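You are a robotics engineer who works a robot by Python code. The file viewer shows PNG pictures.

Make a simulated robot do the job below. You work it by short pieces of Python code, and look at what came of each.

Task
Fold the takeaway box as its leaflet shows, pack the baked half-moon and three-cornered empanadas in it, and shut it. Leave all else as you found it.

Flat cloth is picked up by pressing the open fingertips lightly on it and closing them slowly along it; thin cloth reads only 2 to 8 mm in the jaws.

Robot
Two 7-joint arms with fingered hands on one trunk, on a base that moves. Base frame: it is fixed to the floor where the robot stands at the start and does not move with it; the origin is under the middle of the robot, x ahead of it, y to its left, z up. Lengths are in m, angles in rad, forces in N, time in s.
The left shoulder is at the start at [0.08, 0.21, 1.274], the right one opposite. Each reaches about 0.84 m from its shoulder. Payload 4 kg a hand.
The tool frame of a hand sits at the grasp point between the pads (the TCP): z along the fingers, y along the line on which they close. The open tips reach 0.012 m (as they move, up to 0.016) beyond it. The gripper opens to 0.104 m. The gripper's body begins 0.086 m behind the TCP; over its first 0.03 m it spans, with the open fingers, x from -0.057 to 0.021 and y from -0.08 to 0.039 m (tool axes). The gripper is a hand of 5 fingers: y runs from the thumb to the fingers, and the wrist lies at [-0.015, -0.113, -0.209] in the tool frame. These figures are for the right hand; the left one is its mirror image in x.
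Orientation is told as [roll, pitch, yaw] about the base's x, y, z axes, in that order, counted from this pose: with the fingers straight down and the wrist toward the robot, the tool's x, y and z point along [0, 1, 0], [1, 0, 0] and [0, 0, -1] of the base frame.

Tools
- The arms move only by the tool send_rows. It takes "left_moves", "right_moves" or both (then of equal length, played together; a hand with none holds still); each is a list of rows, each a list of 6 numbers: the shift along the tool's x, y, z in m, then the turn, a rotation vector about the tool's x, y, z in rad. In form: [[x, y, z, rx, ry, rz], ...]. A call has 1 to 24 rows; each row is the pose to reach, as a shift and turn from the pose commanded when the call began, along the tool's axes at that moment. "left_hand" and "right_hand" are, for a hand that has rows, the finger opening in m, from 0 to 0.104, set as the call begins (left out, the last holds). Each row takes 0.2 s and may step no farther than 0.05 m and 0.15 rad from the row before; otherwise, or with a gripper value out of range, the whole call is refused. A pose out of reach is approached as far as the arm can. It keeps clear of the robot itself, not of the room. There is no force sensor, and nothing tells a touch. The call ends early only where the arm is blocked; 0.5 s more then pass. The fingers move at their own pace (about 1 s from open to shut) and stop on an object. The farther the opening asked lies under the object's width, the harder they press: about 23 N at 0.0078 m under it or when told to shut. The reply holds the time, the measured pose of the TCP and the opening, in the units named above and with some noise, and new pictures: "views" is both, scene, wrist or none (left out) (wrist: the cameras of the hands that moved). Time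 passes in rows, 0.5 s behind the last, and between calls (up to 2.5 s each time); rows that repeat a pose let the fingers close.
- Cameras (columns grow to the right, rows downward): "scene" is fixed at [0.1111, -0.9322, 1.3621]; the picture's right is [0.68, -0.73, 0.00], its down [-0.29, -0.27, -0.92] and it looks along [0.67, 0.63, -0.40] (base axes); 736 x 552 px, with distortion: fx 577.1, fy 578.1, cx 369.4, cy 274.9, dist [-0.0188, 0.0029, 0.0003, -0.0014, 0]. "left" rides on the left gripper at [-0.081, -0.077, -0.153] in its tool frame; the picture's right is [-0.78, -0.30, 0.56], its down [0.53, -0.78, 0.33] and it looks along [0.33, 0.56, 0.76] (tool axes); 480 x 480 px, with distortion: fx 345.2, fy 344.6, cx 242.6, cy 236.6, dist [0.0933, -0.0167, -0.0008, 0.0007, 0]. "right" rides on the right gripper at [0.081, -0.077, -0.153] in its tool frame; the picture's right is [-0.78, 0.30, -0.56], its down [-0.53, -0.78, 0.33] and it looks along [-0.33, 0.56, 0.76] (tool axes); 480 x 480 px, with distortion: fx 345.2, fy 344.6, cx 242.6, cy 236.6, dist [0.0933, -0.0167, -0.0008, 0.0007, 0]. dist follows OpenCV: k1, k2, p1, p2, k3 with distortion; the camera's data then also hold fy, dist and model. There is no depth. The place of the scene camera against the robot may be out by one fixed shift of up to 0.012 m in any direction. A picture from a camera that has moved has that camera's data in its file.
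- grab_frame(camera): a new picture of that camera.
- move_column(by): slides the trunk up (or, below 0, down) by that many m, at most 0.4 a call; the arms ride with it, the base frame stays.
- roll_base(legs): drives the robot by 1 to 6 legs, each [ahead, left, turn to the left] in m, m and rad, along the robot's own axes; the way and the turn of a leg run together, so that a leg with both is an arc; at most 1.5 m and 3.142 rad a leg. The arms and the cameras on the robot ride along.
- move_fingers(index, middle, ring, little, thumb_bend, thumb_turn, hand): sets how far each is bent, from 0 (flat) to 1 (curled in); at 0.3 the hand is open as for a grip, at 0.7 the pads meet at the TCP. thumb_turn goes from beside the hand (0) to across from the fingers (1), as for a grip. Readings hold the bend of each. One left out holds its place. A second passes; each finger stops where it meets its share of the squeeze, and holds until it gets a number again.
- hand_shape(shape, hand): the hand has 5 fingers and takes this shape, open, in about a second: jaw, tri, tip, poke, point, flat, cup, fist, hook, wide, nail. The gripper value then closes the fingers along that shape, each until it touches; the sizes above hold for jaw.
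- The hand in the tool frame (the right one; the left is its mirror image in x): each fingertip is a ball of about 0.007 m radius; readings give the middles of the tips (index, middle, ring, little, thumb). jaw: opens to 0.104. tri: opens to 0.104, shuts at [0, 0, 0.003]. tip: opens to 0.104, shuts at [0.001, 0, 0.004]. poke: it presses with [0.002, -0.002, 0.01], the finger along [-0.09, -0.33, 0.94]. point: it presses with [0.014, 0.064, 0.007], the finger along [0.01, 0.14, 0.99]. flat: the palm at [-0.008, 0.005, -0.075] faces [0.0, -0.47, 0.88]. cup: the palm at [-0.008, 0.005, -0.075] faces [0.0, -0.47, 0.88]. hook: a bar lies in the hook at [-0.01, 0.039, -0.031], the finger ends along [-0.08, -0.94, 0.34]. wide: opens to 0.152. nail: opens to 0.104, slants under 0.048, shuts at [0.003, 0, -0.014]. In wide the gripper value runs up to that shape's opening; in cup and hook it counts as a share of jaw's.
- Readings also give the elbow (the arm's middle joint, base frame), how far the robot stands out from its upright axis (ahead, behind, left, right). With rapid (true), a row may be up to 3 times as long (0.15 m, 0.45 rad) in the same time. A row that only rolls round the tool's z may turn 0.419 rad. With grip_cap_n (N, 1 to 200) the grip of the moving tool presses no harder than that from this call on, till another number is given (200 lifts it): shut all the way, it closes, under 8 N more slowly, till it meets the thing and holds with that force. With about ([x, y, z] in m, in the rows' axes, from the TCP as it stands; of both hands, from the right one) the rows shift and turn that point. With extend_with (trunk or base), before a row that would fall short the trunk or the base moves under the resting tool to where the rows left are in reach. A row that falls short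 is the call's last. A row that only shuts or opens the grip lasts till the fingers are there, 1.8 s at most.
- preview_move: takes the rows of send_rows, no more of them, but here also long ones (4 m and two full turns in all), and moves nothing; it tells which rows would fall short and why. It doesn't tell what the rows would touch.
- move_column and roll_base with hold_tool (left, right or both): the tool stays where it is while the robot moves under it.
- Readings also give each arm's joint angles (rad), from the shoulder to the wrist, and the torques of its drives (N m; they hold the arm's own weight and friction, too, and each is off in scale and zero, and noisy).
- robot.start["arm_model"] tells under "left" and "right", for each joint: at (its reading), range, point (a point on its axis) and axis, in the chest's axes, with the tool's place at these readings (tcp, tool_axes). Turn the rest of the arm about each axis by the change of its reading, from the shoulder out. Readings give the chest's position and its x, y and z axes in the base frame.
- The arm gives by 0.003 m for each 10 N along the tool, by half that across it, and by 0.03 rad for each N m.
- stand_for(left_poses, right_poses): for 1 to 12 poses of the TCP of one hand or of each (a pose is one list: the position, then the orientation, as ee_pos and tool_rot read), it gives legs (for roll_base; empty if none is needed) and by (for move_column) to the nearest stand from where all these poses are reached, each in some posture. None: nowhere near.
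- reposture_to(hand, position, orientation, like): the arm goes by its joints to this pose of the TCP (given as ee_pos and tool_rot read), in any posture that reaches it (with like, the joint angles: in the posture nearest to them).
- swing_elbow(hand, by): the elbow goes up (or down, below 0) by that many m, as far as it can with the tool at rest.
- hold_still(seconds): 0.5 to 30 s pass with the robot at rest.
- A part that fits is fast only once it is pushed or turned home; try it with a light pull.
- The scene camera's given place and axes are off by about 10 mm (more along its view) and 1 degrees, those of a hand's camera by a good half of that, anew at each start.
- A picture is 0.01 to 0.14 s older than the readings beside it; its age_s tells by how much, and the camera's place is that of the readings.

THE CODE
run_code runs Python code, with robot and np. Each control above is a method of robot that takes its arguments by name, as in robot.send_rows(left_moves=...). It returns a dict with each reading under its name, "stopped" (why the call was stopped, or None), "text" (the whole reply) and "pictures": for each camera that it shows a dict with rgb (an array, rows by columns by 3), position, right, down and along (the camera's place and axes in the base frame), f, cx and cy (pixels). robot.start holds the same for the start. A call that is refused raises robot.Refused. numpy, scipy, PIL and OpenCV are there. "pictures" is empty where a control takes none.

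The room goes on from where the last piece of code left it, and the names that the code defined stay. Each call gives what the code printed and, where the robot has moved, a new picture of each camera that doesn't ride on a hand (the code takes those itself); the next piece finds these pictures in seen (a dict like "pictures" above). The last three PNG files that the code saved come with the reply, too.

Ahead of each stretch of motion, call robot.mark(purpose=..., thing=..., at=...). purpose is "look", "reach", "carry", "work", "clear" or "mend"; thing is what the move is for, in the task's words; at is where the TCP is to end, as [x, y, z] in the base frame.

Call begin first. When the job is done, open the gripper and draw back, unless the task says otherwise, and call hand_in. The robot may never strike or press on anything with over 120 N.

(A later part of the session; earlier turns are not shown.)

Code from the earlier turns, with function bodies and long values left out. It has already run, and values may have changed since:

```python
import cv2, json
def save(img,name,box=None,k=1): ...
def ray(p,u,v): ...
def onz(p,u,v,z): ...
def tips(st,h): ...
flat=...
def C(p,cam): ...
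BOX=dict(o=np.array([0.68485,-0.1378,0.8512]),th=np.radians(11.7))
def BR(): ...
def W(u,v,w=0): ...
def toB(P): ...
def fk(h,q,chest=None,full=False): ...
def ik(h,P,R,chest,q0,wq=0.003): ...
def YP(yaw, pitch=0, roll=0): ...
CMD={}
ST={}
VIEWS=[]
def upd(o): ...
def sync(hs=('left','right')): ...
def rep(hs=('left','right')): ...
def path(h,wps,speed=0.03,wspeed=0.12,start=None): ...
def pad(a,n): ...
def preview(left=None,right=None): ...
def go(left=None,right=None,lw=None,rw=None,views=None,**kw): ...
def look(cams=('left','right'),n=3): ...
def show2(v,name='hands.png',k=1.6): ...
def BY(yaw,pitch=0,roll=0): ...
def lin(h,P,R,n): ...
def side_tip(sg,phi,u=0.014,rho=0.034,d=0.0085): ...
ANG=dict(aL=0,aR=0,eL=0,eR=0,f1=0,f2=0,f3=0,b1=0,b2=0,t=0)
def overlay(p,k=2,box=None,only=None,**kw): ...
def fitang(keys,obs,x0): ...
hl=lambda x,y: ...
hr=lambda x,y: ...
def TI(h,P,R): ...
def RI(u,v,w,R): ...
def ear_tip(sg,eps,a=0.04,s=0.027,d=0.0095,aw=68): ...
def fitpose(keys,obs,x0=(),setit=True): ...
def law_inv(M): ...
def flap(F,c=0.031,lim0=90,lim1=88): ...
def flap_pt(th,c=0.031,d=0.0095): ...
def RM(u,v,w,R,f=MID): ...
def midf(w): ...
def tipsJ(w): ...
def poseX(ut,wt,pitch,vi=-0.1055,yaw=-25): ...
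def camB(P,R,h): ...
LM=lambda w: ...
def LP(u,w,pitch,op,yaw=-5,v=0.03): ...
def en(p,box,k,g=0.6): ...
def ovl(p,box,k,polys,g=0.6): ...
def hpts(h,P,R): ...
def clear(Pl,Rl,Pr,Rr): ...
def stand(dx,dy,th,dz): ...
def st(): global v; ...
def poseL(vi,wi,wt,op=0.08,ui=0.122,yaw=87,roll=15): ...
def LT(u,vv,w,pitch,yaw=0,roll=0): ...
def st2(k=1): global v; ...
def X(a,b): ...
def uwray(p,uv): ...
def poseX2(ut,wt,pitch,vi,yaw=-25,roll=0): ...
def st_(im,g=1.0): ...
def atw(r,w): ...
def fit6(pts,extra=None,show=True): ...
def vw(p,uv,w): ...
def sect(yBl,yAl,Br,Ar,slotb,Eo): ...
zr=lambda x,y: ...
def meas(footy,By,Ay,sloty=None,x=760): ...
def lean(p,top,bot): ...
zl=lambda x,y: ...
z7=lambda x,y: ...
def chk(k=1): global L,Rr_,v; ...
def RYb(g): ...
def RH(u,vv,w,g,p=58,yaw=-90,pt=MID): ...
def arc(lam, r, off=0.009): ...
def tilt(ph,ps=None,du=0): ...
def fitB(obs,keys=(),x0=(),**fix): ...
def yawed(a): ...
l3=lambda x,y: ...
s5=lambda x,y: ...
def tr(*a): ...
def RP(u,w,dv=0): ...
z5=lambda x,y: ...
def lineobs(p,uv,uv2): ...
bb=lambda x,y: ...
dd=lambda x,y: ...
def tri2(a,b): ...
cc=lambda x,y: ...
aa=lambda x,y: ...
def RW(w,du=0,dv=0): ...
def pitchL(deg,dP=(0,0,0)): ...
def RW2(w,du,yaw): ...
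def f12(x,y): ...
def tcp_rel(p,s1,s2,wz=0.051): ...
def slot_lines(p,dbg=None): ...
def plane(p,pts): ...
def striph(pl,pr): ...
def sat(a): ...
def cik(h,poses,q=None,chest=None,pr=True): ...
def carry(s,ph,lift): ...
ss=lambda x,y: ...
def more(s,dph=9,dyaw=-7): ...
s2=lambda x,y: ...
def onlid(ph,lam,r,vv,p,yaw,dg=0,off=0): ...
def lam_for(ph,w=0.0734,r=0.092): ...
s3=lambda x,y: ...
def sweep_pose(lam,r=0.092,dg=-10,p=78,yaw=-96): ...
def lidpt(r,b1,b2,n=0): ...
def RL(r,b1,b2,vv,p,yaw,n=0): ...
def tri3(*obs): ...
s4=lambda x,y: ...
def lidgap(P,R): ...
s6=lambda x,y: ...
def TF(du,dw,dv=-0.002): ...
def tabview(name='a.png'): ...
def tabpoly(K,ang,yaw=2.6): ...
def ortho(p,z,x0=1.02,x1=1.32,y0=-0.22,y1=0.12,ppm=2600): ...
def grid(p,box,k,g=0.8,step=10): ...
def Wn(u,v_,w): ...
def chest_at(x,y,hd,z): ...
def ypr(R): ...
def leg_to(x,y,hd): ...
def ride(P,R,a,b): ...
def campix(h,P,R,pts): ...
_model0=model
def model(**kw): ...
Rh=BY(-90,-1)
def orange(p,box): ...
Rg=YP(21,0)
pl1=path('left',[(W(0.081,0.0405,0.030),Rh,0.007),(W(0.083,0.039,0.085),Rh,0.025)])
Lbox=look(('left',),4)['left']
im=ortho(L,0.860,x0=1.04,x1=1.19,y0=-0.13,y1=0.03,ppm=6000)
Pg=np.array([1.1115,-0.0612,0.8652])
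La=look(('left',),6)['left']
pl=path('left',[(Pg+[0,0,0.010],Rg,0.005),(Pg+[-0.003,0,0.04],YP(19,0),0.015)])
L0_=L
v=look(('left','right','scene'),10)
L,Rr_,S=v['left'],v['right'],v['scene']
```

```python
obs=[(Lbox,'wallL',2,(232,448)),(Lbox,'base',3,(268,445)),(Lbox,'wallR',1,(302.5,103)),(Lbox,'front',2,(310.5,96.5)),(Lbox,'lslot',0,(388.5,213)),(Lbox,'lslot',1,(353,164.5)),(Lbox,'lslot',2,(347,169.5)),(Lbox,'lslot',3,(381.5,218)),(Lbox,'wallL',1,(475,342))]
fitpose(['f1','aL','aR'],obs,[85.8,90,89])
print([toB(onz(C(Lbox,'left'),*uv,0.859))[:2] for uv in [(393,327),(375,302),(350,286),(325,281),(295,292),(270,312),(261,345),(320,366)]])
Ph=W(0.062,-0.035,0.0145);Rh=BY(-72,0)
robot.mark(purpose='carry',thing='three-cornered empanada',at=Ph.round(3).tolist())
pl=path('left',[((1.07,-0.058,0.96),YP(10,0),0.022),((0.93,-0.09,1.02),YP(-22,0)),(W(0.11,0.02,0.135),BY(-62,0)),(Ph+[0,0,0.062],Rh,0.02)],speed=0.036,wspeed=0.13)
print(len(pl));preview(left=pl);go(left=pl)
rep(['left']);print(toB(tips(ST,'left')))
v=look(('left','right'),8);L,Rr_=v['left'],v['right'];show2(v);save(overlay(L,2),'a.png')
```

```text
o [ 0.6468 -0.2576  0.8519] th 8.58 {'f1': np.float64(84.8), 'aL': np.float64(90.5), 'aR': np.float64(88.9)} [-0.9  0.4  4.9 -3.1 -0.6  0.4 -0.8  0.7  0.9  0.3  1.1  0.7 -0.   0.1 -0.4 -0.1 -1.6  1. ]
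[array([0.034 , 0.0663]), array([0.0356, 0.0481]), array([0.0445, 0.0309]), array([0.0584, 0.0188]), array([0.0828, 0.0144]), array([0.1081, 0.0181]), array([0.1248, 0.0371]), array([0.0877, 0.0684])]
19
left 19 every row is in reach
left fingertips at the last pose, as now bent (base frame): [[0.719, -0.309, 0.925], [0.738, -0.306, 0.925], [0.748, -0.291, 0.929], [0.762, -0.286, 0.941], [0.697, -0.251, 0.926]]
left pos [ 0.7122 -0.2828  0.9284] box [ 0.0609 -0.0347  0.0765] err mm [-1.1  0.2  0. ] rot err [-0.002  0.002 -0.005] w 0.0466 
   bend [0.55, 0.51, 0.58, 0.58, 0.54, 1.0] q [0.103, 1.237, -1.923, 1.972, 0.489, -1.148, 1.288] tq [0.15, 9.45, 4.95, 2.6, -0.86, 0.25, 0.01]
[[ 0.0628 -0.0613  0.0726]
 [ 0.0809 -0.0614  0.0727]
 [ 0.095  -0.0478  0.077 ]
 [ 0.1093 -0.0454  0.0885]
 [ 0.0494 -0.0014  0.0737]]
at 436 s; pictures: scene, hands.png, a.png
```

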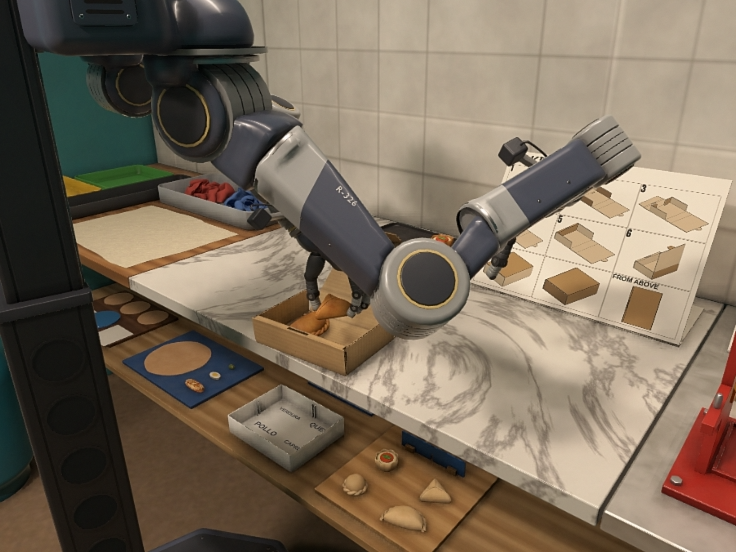

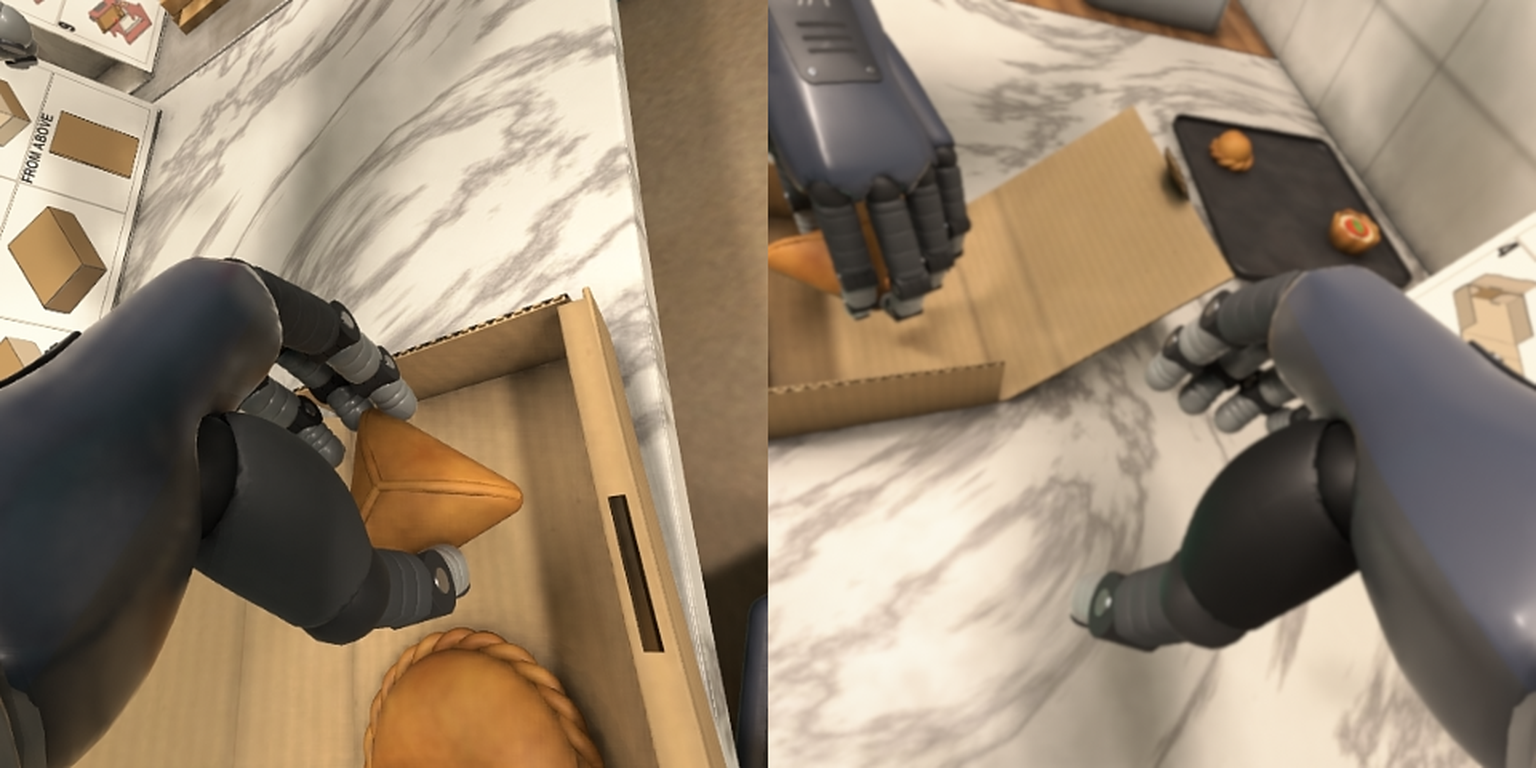

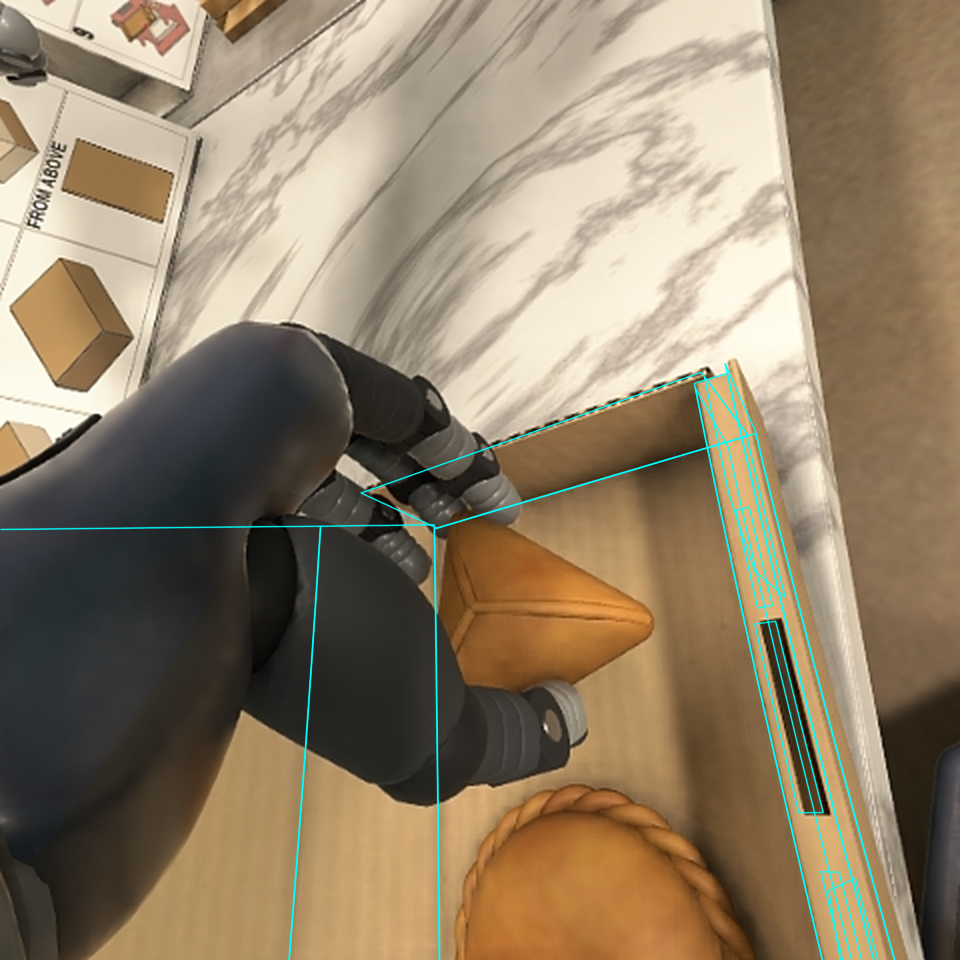

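```python
Ph=W(0.068,-0.0325,0.0148)
robot.mark(purpose='carry',thing='three-cornered empanada',at=Ph.round(3).tolist())
pl=path('left',[(Ph+[0,0,0.014],Rh,0.016),(Ph,Rh,0.006)])
go(left=pl)
go(left=[CMD['left']]*2,lw=0.063)
rep(['left']);print(toB(tips(ST,'left')))
La=look(('left','right'),4);show2(La,'a.png')
Pu=W(0.062,-0.025,0.115)
robot.mark(purpose='clear',thing='three-cornered empanada',at=Pu.round(3).tolist())
pl=path('left',[(Ph+[0,0,0.022],Rh,0.010),(W(0.067,-0.031,0.075),Rh,0.025),(Pu,BY(-64,-4),0.03)])
go(left=pl)
v=look(('left','right'),8);L,Rr_=v['left'],v['right'];show2(v);save(overlay(L,2),'b.png')
```

```text
left pos [ 0.7203 -0.2803  0.8684] box [ 0.0693 -0.0334  0.0165] err mm [ 1.4 -0.7  1.7] rot err [-0.001  0.    -0.004] w 0.0626 
   bend [0.46, 0.46, 0.46, 0.46, 0.46, 0.99] q [0.134, 1.122, -2.047, 1.852, 0.33, -1.028, 1.311] tq [-0.57, 8.65, 4.57, 2.82, -0.71, 0.26, 0.0]
[[ 0.0752 -0.0712  0.0118]
 [ 0.0912 -0.0667  0.0124]
 [ 0.1079 -0.0621  0.0162]
 [ 0.1225 -0.059   0.0286]
 [ 0.0568  0.0047  0.0132]]
at 441 s; pictures: scene, a.png, hands.png, b.png
```

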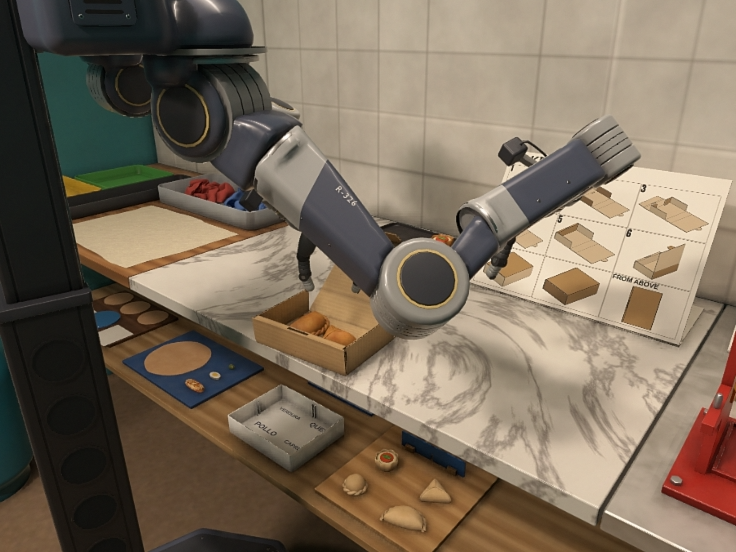

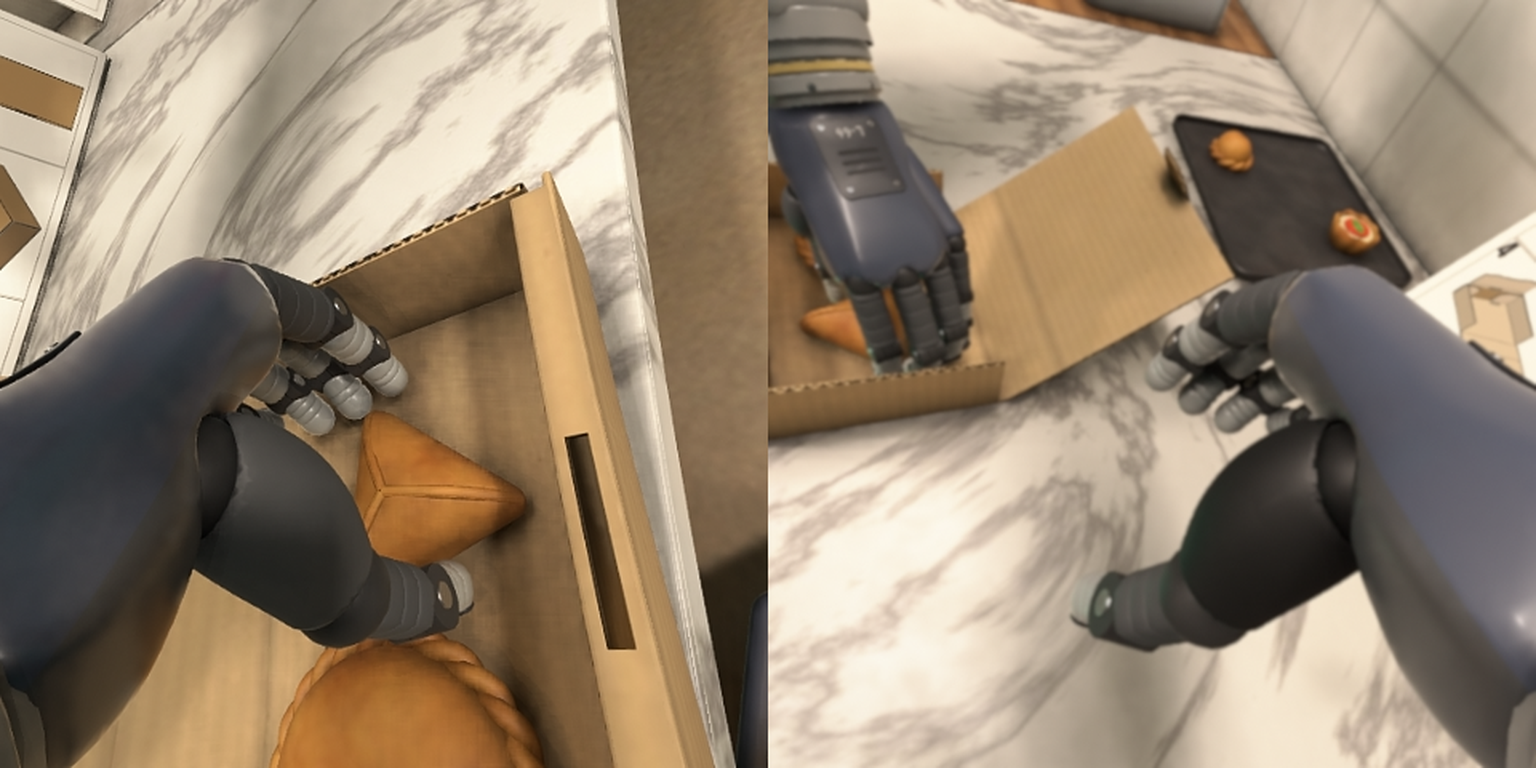

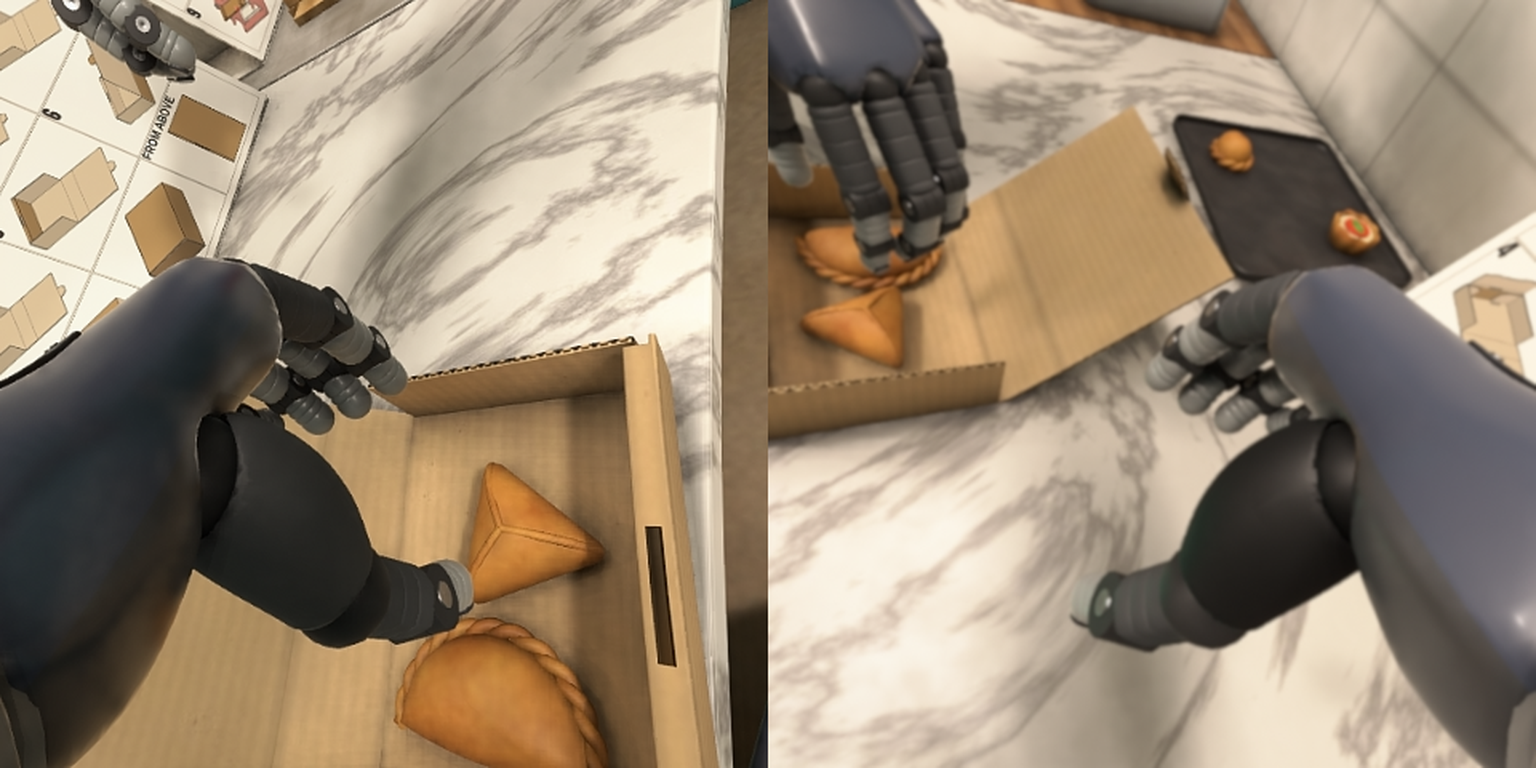

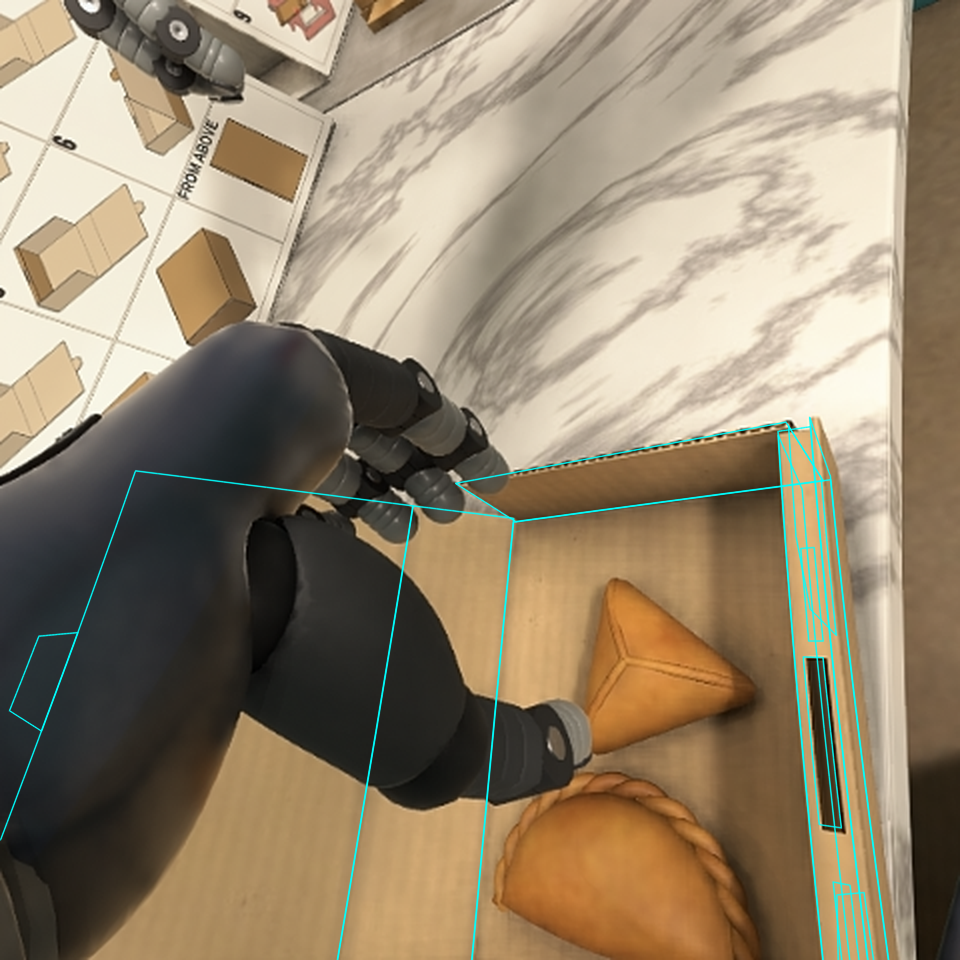

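```python
v=look(('right','scene'),24);Rr_,S=v['right'],v['scene']
save(np.vstack([en(S,(40,280,280,420),5,0.8),en(S,(240,410,480,552),5,0.8)]),'a.png')
save(grid(Rr_,(90,55,305,265),6,0.8),'b.png')
```

```text
at 441 s; pictures: a.png, b.png
```

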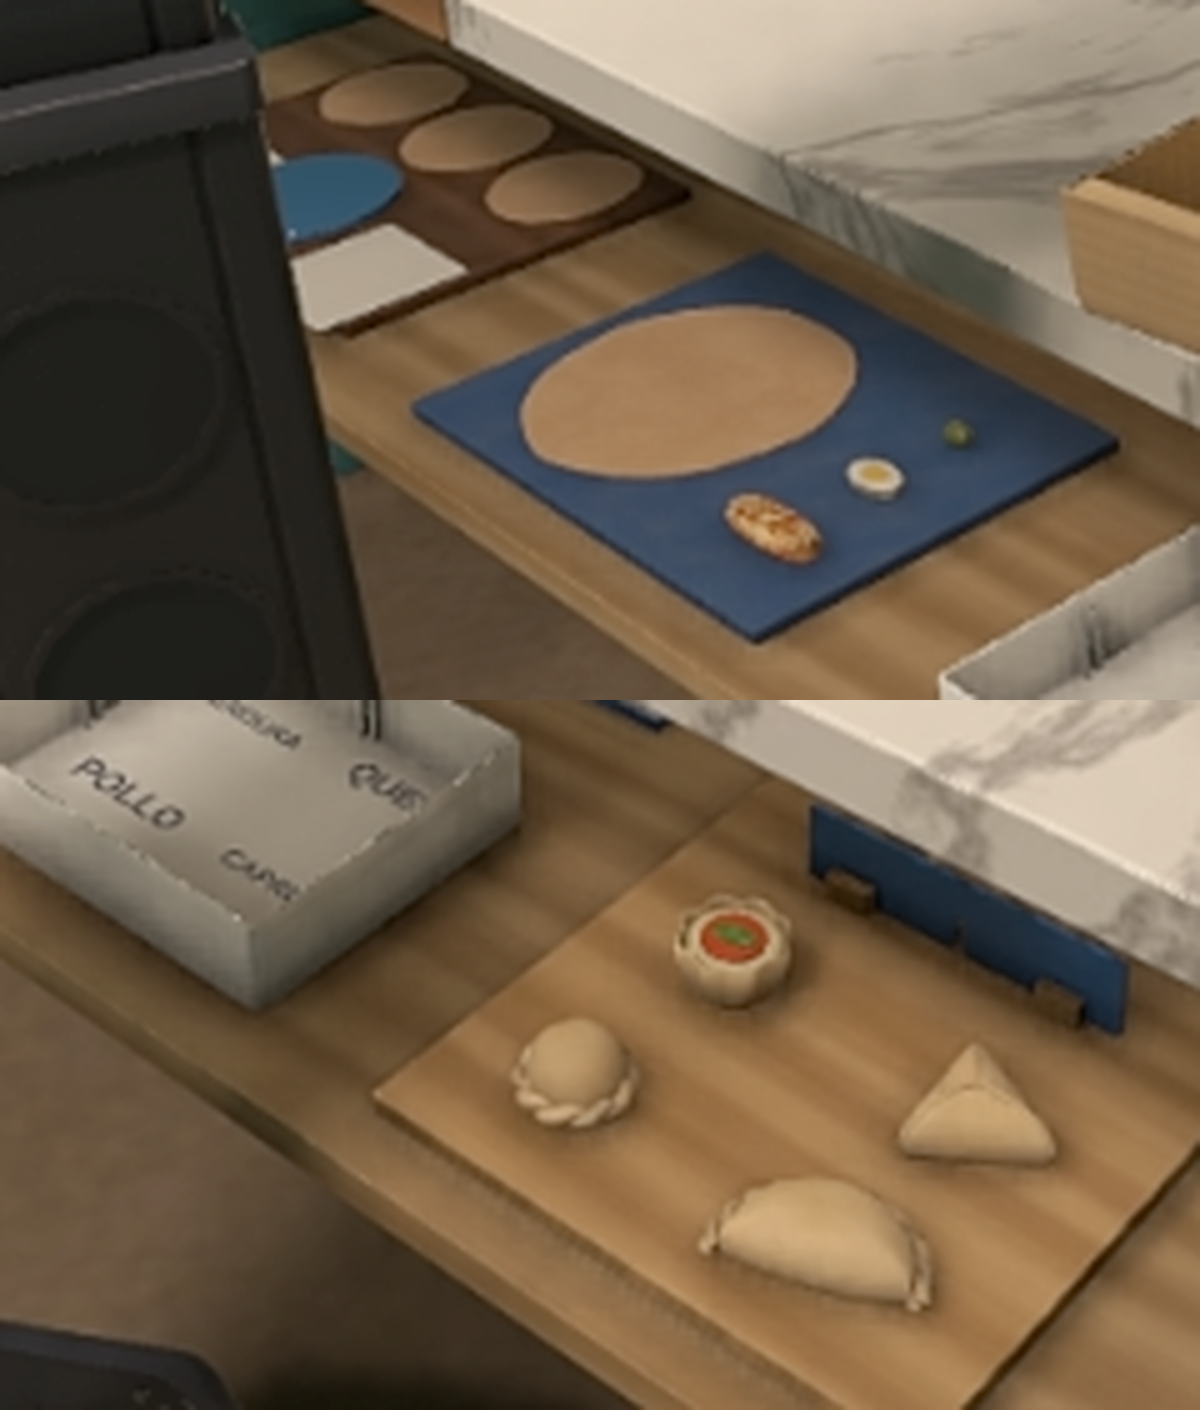

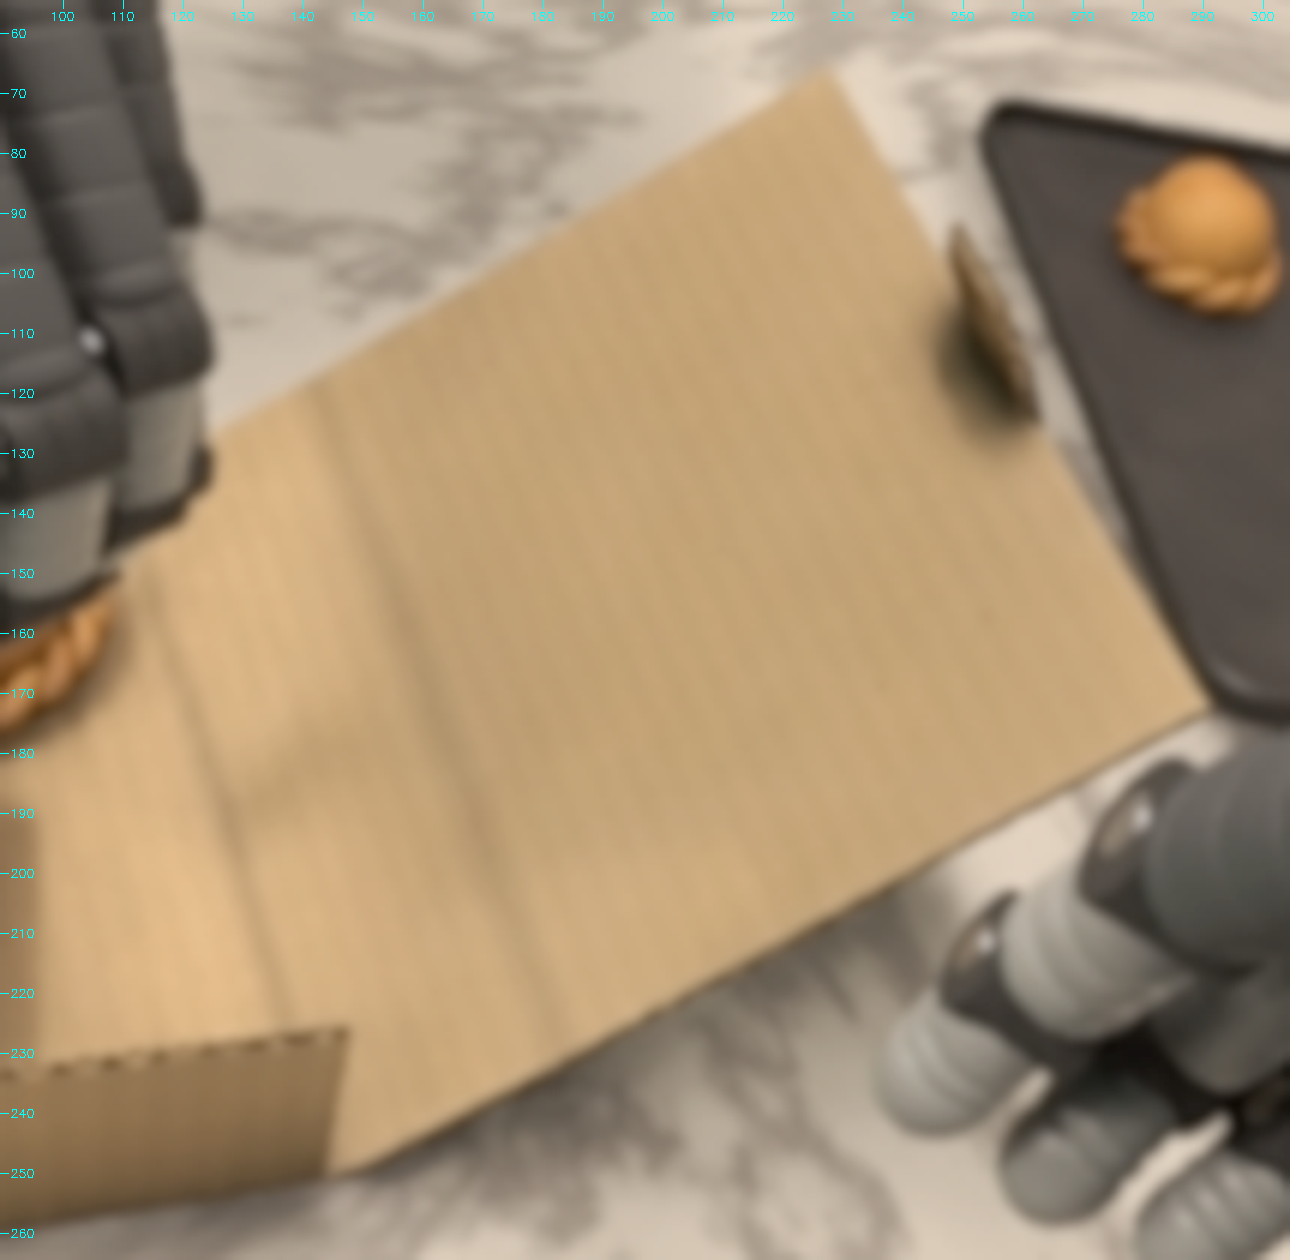

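```python
def onv(p,uv,vv):
    o_,d=ray(C(p,p['cam']),*uv);o_=toB(o_);d=BR().T@d;return o_+d*(vv-o_[1])/d[1]
for n,uv,vv in [('crease1 R',(144.5,250),-.098),('crease2 R',(185,230),-.098),('top R',(291.5,172.3),-.098),('crease2 L',(141.5,118),.098),('top L',(227.5,64.5),.098),('tab root R',(262,125),-.02)]:
    P=onv(Rr_,uv,vv);print(n,P,'r',np.hypot(P[0]-.1435,P[2]).round(4),'ang',np.degrees(np.arctan2(P[2],P[0]-.1435)).round(1))
print(toB(Rr_['position']))
# flat blank in the first pictures
print([ (i,p['cam']) for i,p in enumerate(VIEWS[:3])], flat if 'flat' in globals() else None)
```

```text
crease1 R [ 0.1406 -0.098   0.0018] r 0.0034 ang 147.2
crease2 R [ 0.1841 -0.098   0.0313] r 0.0513 ang 37.7
top R [ 0.2929 -0.098   0.1153] r 0.1887 ang 37.7
crease2 L [0.1835 0.098  0.03  ] r 0.05 ang 36.8
top L [0.291  0.098  0.1168] r 0.1882 ang 38.4
tab root R [ 0.2908 -0.02    0.1156] r 0.1872 ang 38.1
[ 0.0591 -0.3041  0.3479]
[(0, 'scene'), (1, 'left'), (2, 'right')] {'baseFL': [('s', 232.5, 313.75), ('l', 437.5, 83.5), ('r', 101.9, 9.5)], 'slotL_l': [('s', 246.5, 315.5), ('l', 455.1, 55.5), ('r', 127.5, 21.5)], 'slotL_r': [('s', 260.25, 319.0), ('r', 153.1, 39.9)], 'slotR_l': [('s', 291.0, 329.25), ('r', 202.1, 74.7)], 'slotR_r': [('s', 305.75, 333.25), ('r', 222.1, 88.7)], 'slotT_l': [('s', 243.0, 335.75), ('r', 152.1, 79.9)], 'slotT_r': [('s', 262.0, 341.25), ('r', 182.9, 99.3)], 'earL_tip': [('s', 197.75, 321.5), ('l', 453.9, 138.9), ('r', 52.5, 18.5)], 'baseBL': [('s', 280.25, 287.75), ('l', 347.5, 37.9)], 'wallL_B': [('s', 262.5, 283.0), ('l', 318.1, 71.5)], 'baseFR': [('s', 315.0, 340.75), ('r', 237.1, 103.5)], 'baseBR': [('s', 359.0, 308.75), ('r', 248.5, 41.9)], 'wallR_B': [('s', 379.0, 315.5), ('r', 271.5, 63.1)], 'innerL': [('s', 194.0, 337.5), ('r', 78.5, 71.5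)], 'innerR': [('s', 273.25, 366.25), ('r', 221.1, 155.9)], 'earR': [('s', 312.0, 360.25), ('r', 250.5, 145.1)], 'leafBL': [('s', 468.5, 282), ('r', 316.3, 14.7)], 'leafBR': [('s', 679.5, 345), ('r', 430.7, 136.3)], 'cntBL': [('s', 339.5, 207.7), ('l', 124.7, 40.7)]}
at 441 s; pictures: none, as the robot has not moved
```

```python
ANG.update(b1=38,b2=0,t=87)
def model(**kw):
    A={k:np.radians(x) for k,x in {**ANG,**kw}.items()};M=_model0(**kw)
    b=M['lid'][0];a=A['b1']+A['b2'];d=np.array([np.cos(a),0,np.sin(a)]);p=b*[1,0,1];q=p+0.138*d;V=np.array([0,0.098,0])
    M['lid']=np.array([p+V,p-V,q-V,q+V]);a+=A['t'];r=q+0.0256*np.array([np.cos(a),0,np.sin(a)]);V=np.array([0,0.02,0])
    M['tab']=np.array([q+V,q-V,r-V*.7,r+V*.7])
    s=M['strip'];m0=(s[0]+s[1])/2;m1=(s[2]+s[3])/2;V=np.array([0,0.021,0]);a0=m0+(m1-m0)*.24;a1=m0+(m1-m0)*.76
    M['lslot']=np.array([a0+V,a0-V,a1-V,a1+V]);return M
RIX=np.array(ST['right_fingertips'][0]);print(ST['right_fingertips'])
LRING=np.array([0.0281,0.053,0.0])
def Apose(u,w,vv=0.0,yaw=35,p=10):
    R=BY(yaw,p);return W(u,vv,w)-R@RIX,R
def Aon(b1,b2,r,**k):
    u,w=lidpt(r,b1,b2,-0.0085);ph=np.radians(b1+b2);u+=max(0,(0.1885-r)*(np.cos(ph)-np.sin(ph)*0.5));return Apose(u,w,**k)
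def Bpose(u,w=0.028,vv=0.03,yaw=-25,p=-22):
    R=BY(yaw,p);return W(u,vv,w)-R@LRING,R
def sched():
    out=[(38+52*f,40*f,0.165-0.008*f) for f in np.linspace(0,1,7)]
    return out+[(90.3,b,0.157-0.004*(b-40)/50) for b in (52,63,72,80,90)]
keep=BOX['o'].copy();BOX['o']=W(0.035,0,0)
for goal in [(0.28,-0.16,0.10),(0.27,-0.17,0.25)]:
    ch_=chest_at(*goal,1.274);print(goal)
    q=np.array(ST['right_joint angles'])
    for P_,R_ in [Apose(0.31,0.14),Apose(0.31,0.095)]+[Aon(*s) for s in sched()][::2]+[Aon(90.3,90,0.153)]:
        q,e=ik('right',P_,R_,ch_,q);pts=fk('right',q,ch_,True)[2];print('  A %.4f'%e,q.round(2),'elbow',pts[3][0].round(2),'wrist',pts[5][0].round(2),clear(*Bpose(-0.011),P_,R_))
    q=np.array(ST['left_joint angles'])
    now=ST['robot x, y, heading'];r_=ride(*CMD['left'],now,goal);print(toB(r_[0]),ypr(r_[1]),toB(ride(*CMD['right'],now,goal)[0]),ypr(ride(*CMD['right'],now,goal)[1]),clear(*CMD['left'],*CMD['right']))
    for P_,R_ in [r_,Bpose(-0.06),Bpose(-0.011)]:
        q,e=ik('left',P_,R_,ch_,q);pts=fk('left',q,ch_,True)[2];print('  B %.4f'%e,q.round(2),'elbow',pts[3][0].round(2),'wrist',pts[5][0].round(2))
BOX['o']=keep
```

```text
[[0.0057, 0.0422, 0.0036], [-0.0108, 0.0424, 0.0041], [-0.0285, 0.0417, 0.0009], [-0.0425, 0.0436, -0.0134], [-0.0001, -0.0431, 0.0025]]
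(0.28, -0.16, 0.1)
  A 0.0000 [ 0.33  1.27 -1.03  0.79  1.13 -1.26 -0.34] elbow [ 0.66 -0.44  1.18] wrist [ 0.92 -0.3   1.23] (np.float64(0.285), 4, 0)
  A 0.0000 [ 0.31  1.2  -1.05  0.74  1.11 -1.18 -0.38] elbow [ 0.65 -0.44  1.16] wrist [ 0.92 -0.3   1.18] (np.float64(0.256), 4, 0)
  A 0.0000 [ 0.38  1.16 -1.07  0.89  1.08 -1.21 -0.31] elbow [ 0.64 -0.45  1.15] wrist [ 0.9  -0.3   1.18] (np.float64(0.24), 4, 0)
  A 0.0000 [ 0.58  1.12 -1.1   1.32  1.04 -1.39 -0.12] elbow [ 0.61 -0.5   1.13] wrist [ 0.83 -0.31  1.23] (np.float64(0.222), 4, 5)
  A 0.0000 [ 0.74  1.04 -1.14  1.65  1.02 -1.51  0.01] elbow [ 0.58 -0.53  1.12] wrist [ 0.76 -0.33  1.25] (np.float64(0.177), 4, 5)
  A 0.0000 [ 0.92  0.91 -1.25  1.91  0.95 -1.56  0.07] elbow [ 0.53 -0.54  1.08] wrist [ 0.69 -0.34  1.23] (np.float64(0.124), 4, 5)
  A 0.0000 [ 1.06  0.8  -1.4   1.99  0.85 -1.51  0.04] elbow [ 0.49 -0.55  1.06] wrist [ 0.66 -0.34  1.19] (np.float64(0.09), 4, 5)
  A 0.0000 [ 1.16  0.73 -1.52  1.99  0.78 -1.45  0.  ] elbow [ 0.46 -0.54  1.05] wrist [ 0.65 -0.34  1.17] (np.float64(0.068), 4, 5)
  A 0.0000 [ 1.21  0.69 -1.58  1.97  0.75 -1.4  -0.02] elbow [ 0.45 -0.54  1.04] wrist [ 0.65 -0.34  1.15] (np.float64(0.058), 4, 5)
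[-0.0978  0.0378  0.115 ] [-36.1  -4.   -0. ] [ 0.0483 -0.1452  0.1871] [78.7 -5.9 19.9] (np.float64(0.179), 4, 4)
  B 0.0000 [ 0.08  1.22 -1.85  2.09  0.42 -1.37  1.44] elbow [0.62 0.13 1.18] wrist [ 0.48 -0.14  1.17]
  B 0.0000 [-0.21  0.84 -2.14  1.74 -0.23 -1.7   2.  ] elbow [0.57 0.05 1.08] wrist [ 0.39 -0.18  1.01]
  B 0.0000 [-0.11  0.93 -2.16  1.72 -0.19 -1.56  1.99] elbow [0.59 0.07 1.1 ] wrist [ 0.44 -0.17  1.01]
(0.27, -0.17, 0.25)
  A 0.0000 [ 0.54  1.21 -1.    0.92  1.07 -1.31 -0.3 ] elbow [ 0.66 -0.45  1.16] wrist [ 0.92 -0.3   1.23] (np.float64(0.285), 4, 0)
  A 0.0000 [ 0.53  1.14 -1.02  0.88  1.05 -1.23 -0.33] elbow [ 0.66 -0.44  1.14] wrist [ 0.92 -0.3   1.18] (np.float64(0.256), 4, 0)
  A 0.0000 [ 0.59  1.1  -1.05  1.01  1.02 -1.26 -0.28] elbow [ 0.64 -0.46  1.13] wrist [ 0.9  -0.3   1.18] (np.float64(0.24), 4, 0)
  A 0.0000 [ 0.77  1.06 -1.07  1.41  1.   -1.45 -0.11] elbow [ 0.62 -0.49  1.12] wrist [ 0.83 -0.31  1.23] (np.float64(0.222), 4, 5)
  A 0.0000 [ 0.93  0.98 -1.11  1.73  0.98 -1.57  0.  ] elbow [ 0.58 -0.52  1.1 ] wrist [ 0.76 -0.33  1.25] (np.float64(0.177), 4, 5)
  A 0.0000 [ 1.12  0.83 -1.23  1.99  0.91 -1.62  0.04] elbow [ 0.53 -0.53  1.07] wrist [ 0.69 -0.34  1.23] (np.float64(0.124), 4, 5)
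  A 0.0000 [ 1.28  0.71 -1.4   2.06  0.81 -1.58 -0.01] elbow [ 0.48 -0.53  1.04] wrist [ 0.66 -0.34  1.19] (np.float64(0.09), 4, 5)
  A 0.0000 [ 1.41  0.64 -1.54  2.06  0.73 -1.51 -0.06] elbow [ 0.46 -0.52  1.03] wrist [ 0.65 -0.34  1.17] (np.float64(0.068), 4, 5)
  A 0.0000 [ 1.48  0.61 -1.62  2.04  0.7  -1.45 -0.09] elbow [ 0.44 -0.52  1.03] wrist [ 0.65 -0.34  1.15] (np.float64(0.058), 4, 5)
[-0.0954  0.0733  0.115 ] [-27.5  -4.    0. ] [ 0.0764 -0.0858  0.1871] [87.3 -5.9 19.9] (np.float64(0.179), 4, 4)
  B 0.0000 [ 0.08  1.22 -1.85  2.09  0.42 -1.37  1.44] elbow [0.56 0.16 1.18] wrist [ 0.47 -0.12  1.17]
  B 0.0000 [-0.24  0.87 -2.12  1.71 -0.24 -1.57  1.94] elbow [0.54 0.07 1.09] wrist [ 0.39 -0.18  1.01]
  B 0.0000 [-0.17  0.95 -2.12  1.67 -0.2  -1.42  1.92] elbow [0.55 0.09 1.11] wrist [ 0.44 -0.17  1.01]
at 441 s; pictures: none, as the robot has not moved
```

```python
goal=(0.265,-0.165,0.14);now=ST['robot x, y, heading']
for t in (0.25,0.5,0.75,1):
    s_=np.array(now)*(1-t)+t*np.array(goal);print([toB(ride(*CMD[h],now,s_)[0]).round(3) for h in('left','right')])
robot.mark(purpose='reach',thing='takeaway box',at=ride(*CMD['left'],now,goal)[0].round(3).tolist())
o=upd(robot.roll_base(legs=[leg_to(*goal)]));print(o['text'][-260:]);sync()
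rep();print(ypr(CMD['left'][1]),ypr(CMD['right'][1]))
v=look(('left','right'),10);L,Rr_=v['left'],v['right'];show2(v);save(np.hstack([overlay(L,1.6),overlay(Rr_,1.6)]),'a.png')
```

```text
[array([ 0.031, -0.009,  0.115]), array([ 0.129, -0.222,  0.187])]
[array([-0.001,  0.008,  0.115]), array([ 0.116, -0.195,  0.187])]
[array([-0.036,  0.027,  0.115]), array([ 0.099, -0.164,  0.187])]
[array([-0.074,  0.047,  0.115]), array([ 0.079, -0.13 ,  0.187])]
nk travel left (down, up): [-0.649, 0.191]
robot x, y, heading: [0.2875, -0.1979, 0.148]
stands out: [0.534, 0.27, 0.323, 0.487]
chest position: [0.2903, -0.2002, 1.2737]
chest axes: [[0.9893, 0.1458, -0.0022], [-0.1458, 0.9893, 0.0013], [0.0024, -0.001, 1.0]]
left pos [ 0.5913 -0.2539  0.9673] box [-0.0543  0.012   0.1154] err mm [0. 0. 0.] rot err [0. 0. 0.] w 0.0627 
   bend [0.46, 0.46, 0.46, 0.46, 0.46, 0.99] q [0.094, 1.229, -1.854, 2.087, 0.424, -1.361, 1.424] tq [0.13, 9.22, 4.27, 1.85, -0.85, 0.27, -0.02]
right pos [ 0.7681 -0.4059  1.0383] box [ 0.0978 -0.1647  0.1864] err mm [0. 0. 0.] rot err [0. 0. 0.] w 0.0696 
   bend [0.43, 0.43, 0.43, 0.43, 0.43, 0.99] q [0.96, 1.002, -0.874, 1.255, 1.632, -1.916, -0.925] tq [-0.7, 13.1, 4.12, 3.28, 1.06, 0.38, -0.08]
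[-33.7  -4.1   0. ] [81.3 -6.  19.8]
at 443 s; pictures: scene, hands.png, a.png
```

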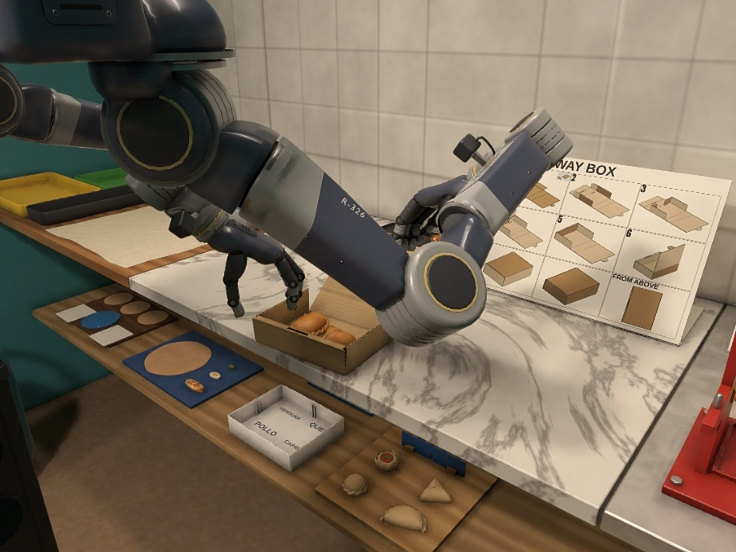

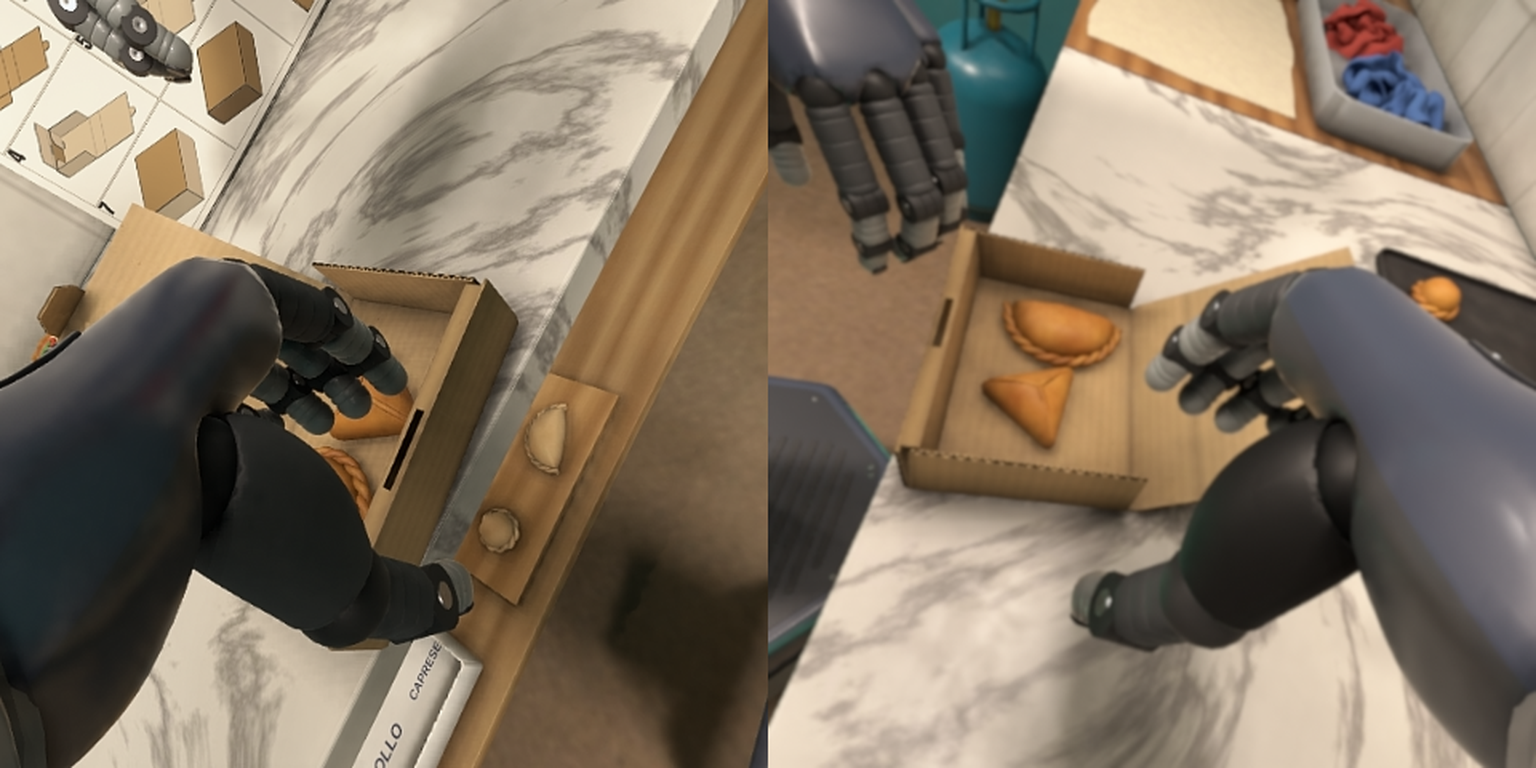

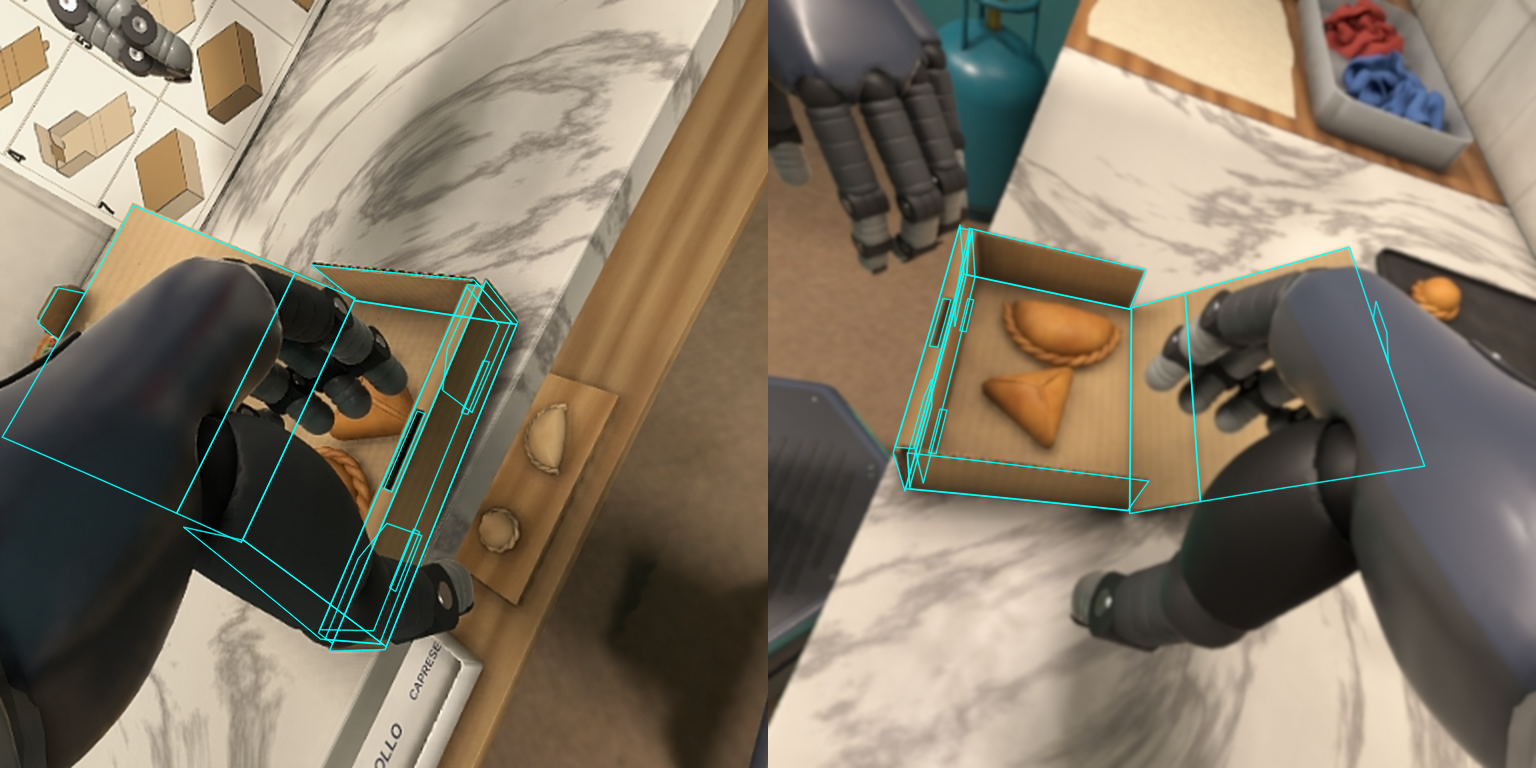

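```python
kB=dict(vv=0.015,yaw=-17,p=-22)
pl=path('left',[Bpose(-0.028,0.075,**kB),Bpose(-0.024,0.03,**kB)+(0.022,),Bpose(-0.012,0.024,**kB)+(0.010,)],speed=0.028)
pl2=path('left',[Bpose(0.024,0.024,**kB)+(0.007,)],start=pl[-1])
Ah=Apose(0.035+0.305,0.155,vv=-0.005)
pr=path('right',[(W(0.2,-0.10,0.19),BY(52,3,9)),Ah],speed=0.022)
print(len(pl),len(pl2),len(pr));preview(left=pl+pl2,right=pr);cik('left',[pl[3],pl[-1],pl2[-1]]);cik('right',pr[-1:])
print(min(clear(*a,*b) for a,b in zip(pad(pl+pl2,20),pad(pr,20))))
```

```text
8 6 12
left 14 every row is in reach
left fingertips at the last pose, as now bent (base frame): [[0.65, -0.271, 0.866], [0.653, -0.254, 0.866], [0.655, -0.237, 0.87], [0.654, -0.222, 0.882], [0.579, -0.254, 0.838]]
right 12 every row is in reach
right fingertips at the last pose, as now bent (base frame): [[0.984, -0.211, 1.006], [0.996, -0.224, 1.006], [1.008, -0.236, 1.009], [1.021, -0.244, 1.023], [0.927, -0.273, 1.022]]
left [ 0.565 -0.267  0.916] err 0.0000 [-0.24  0.92 -2.02  1.91 -0.1  -1.85  1.92]
left [ 0.58  -0.265  0.856] err 0.0000 [-0.24  0.84 -2.11  1.7  -0.19 -1.75  2.05]
left [ 0.616 -0.26   0.856] err 0.0000 [-0.17  0.9  -2.12  1.68 -0.16 -1.65  2.03]
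right [ 0.958 -0.244  1.018] err 0.0000 [ 0.35  1.27 -1.02  0.89  1.08 -1.31 -0.23]
(np.float64(0.197), 4, 4)
at 443 s; pictures: scene
```

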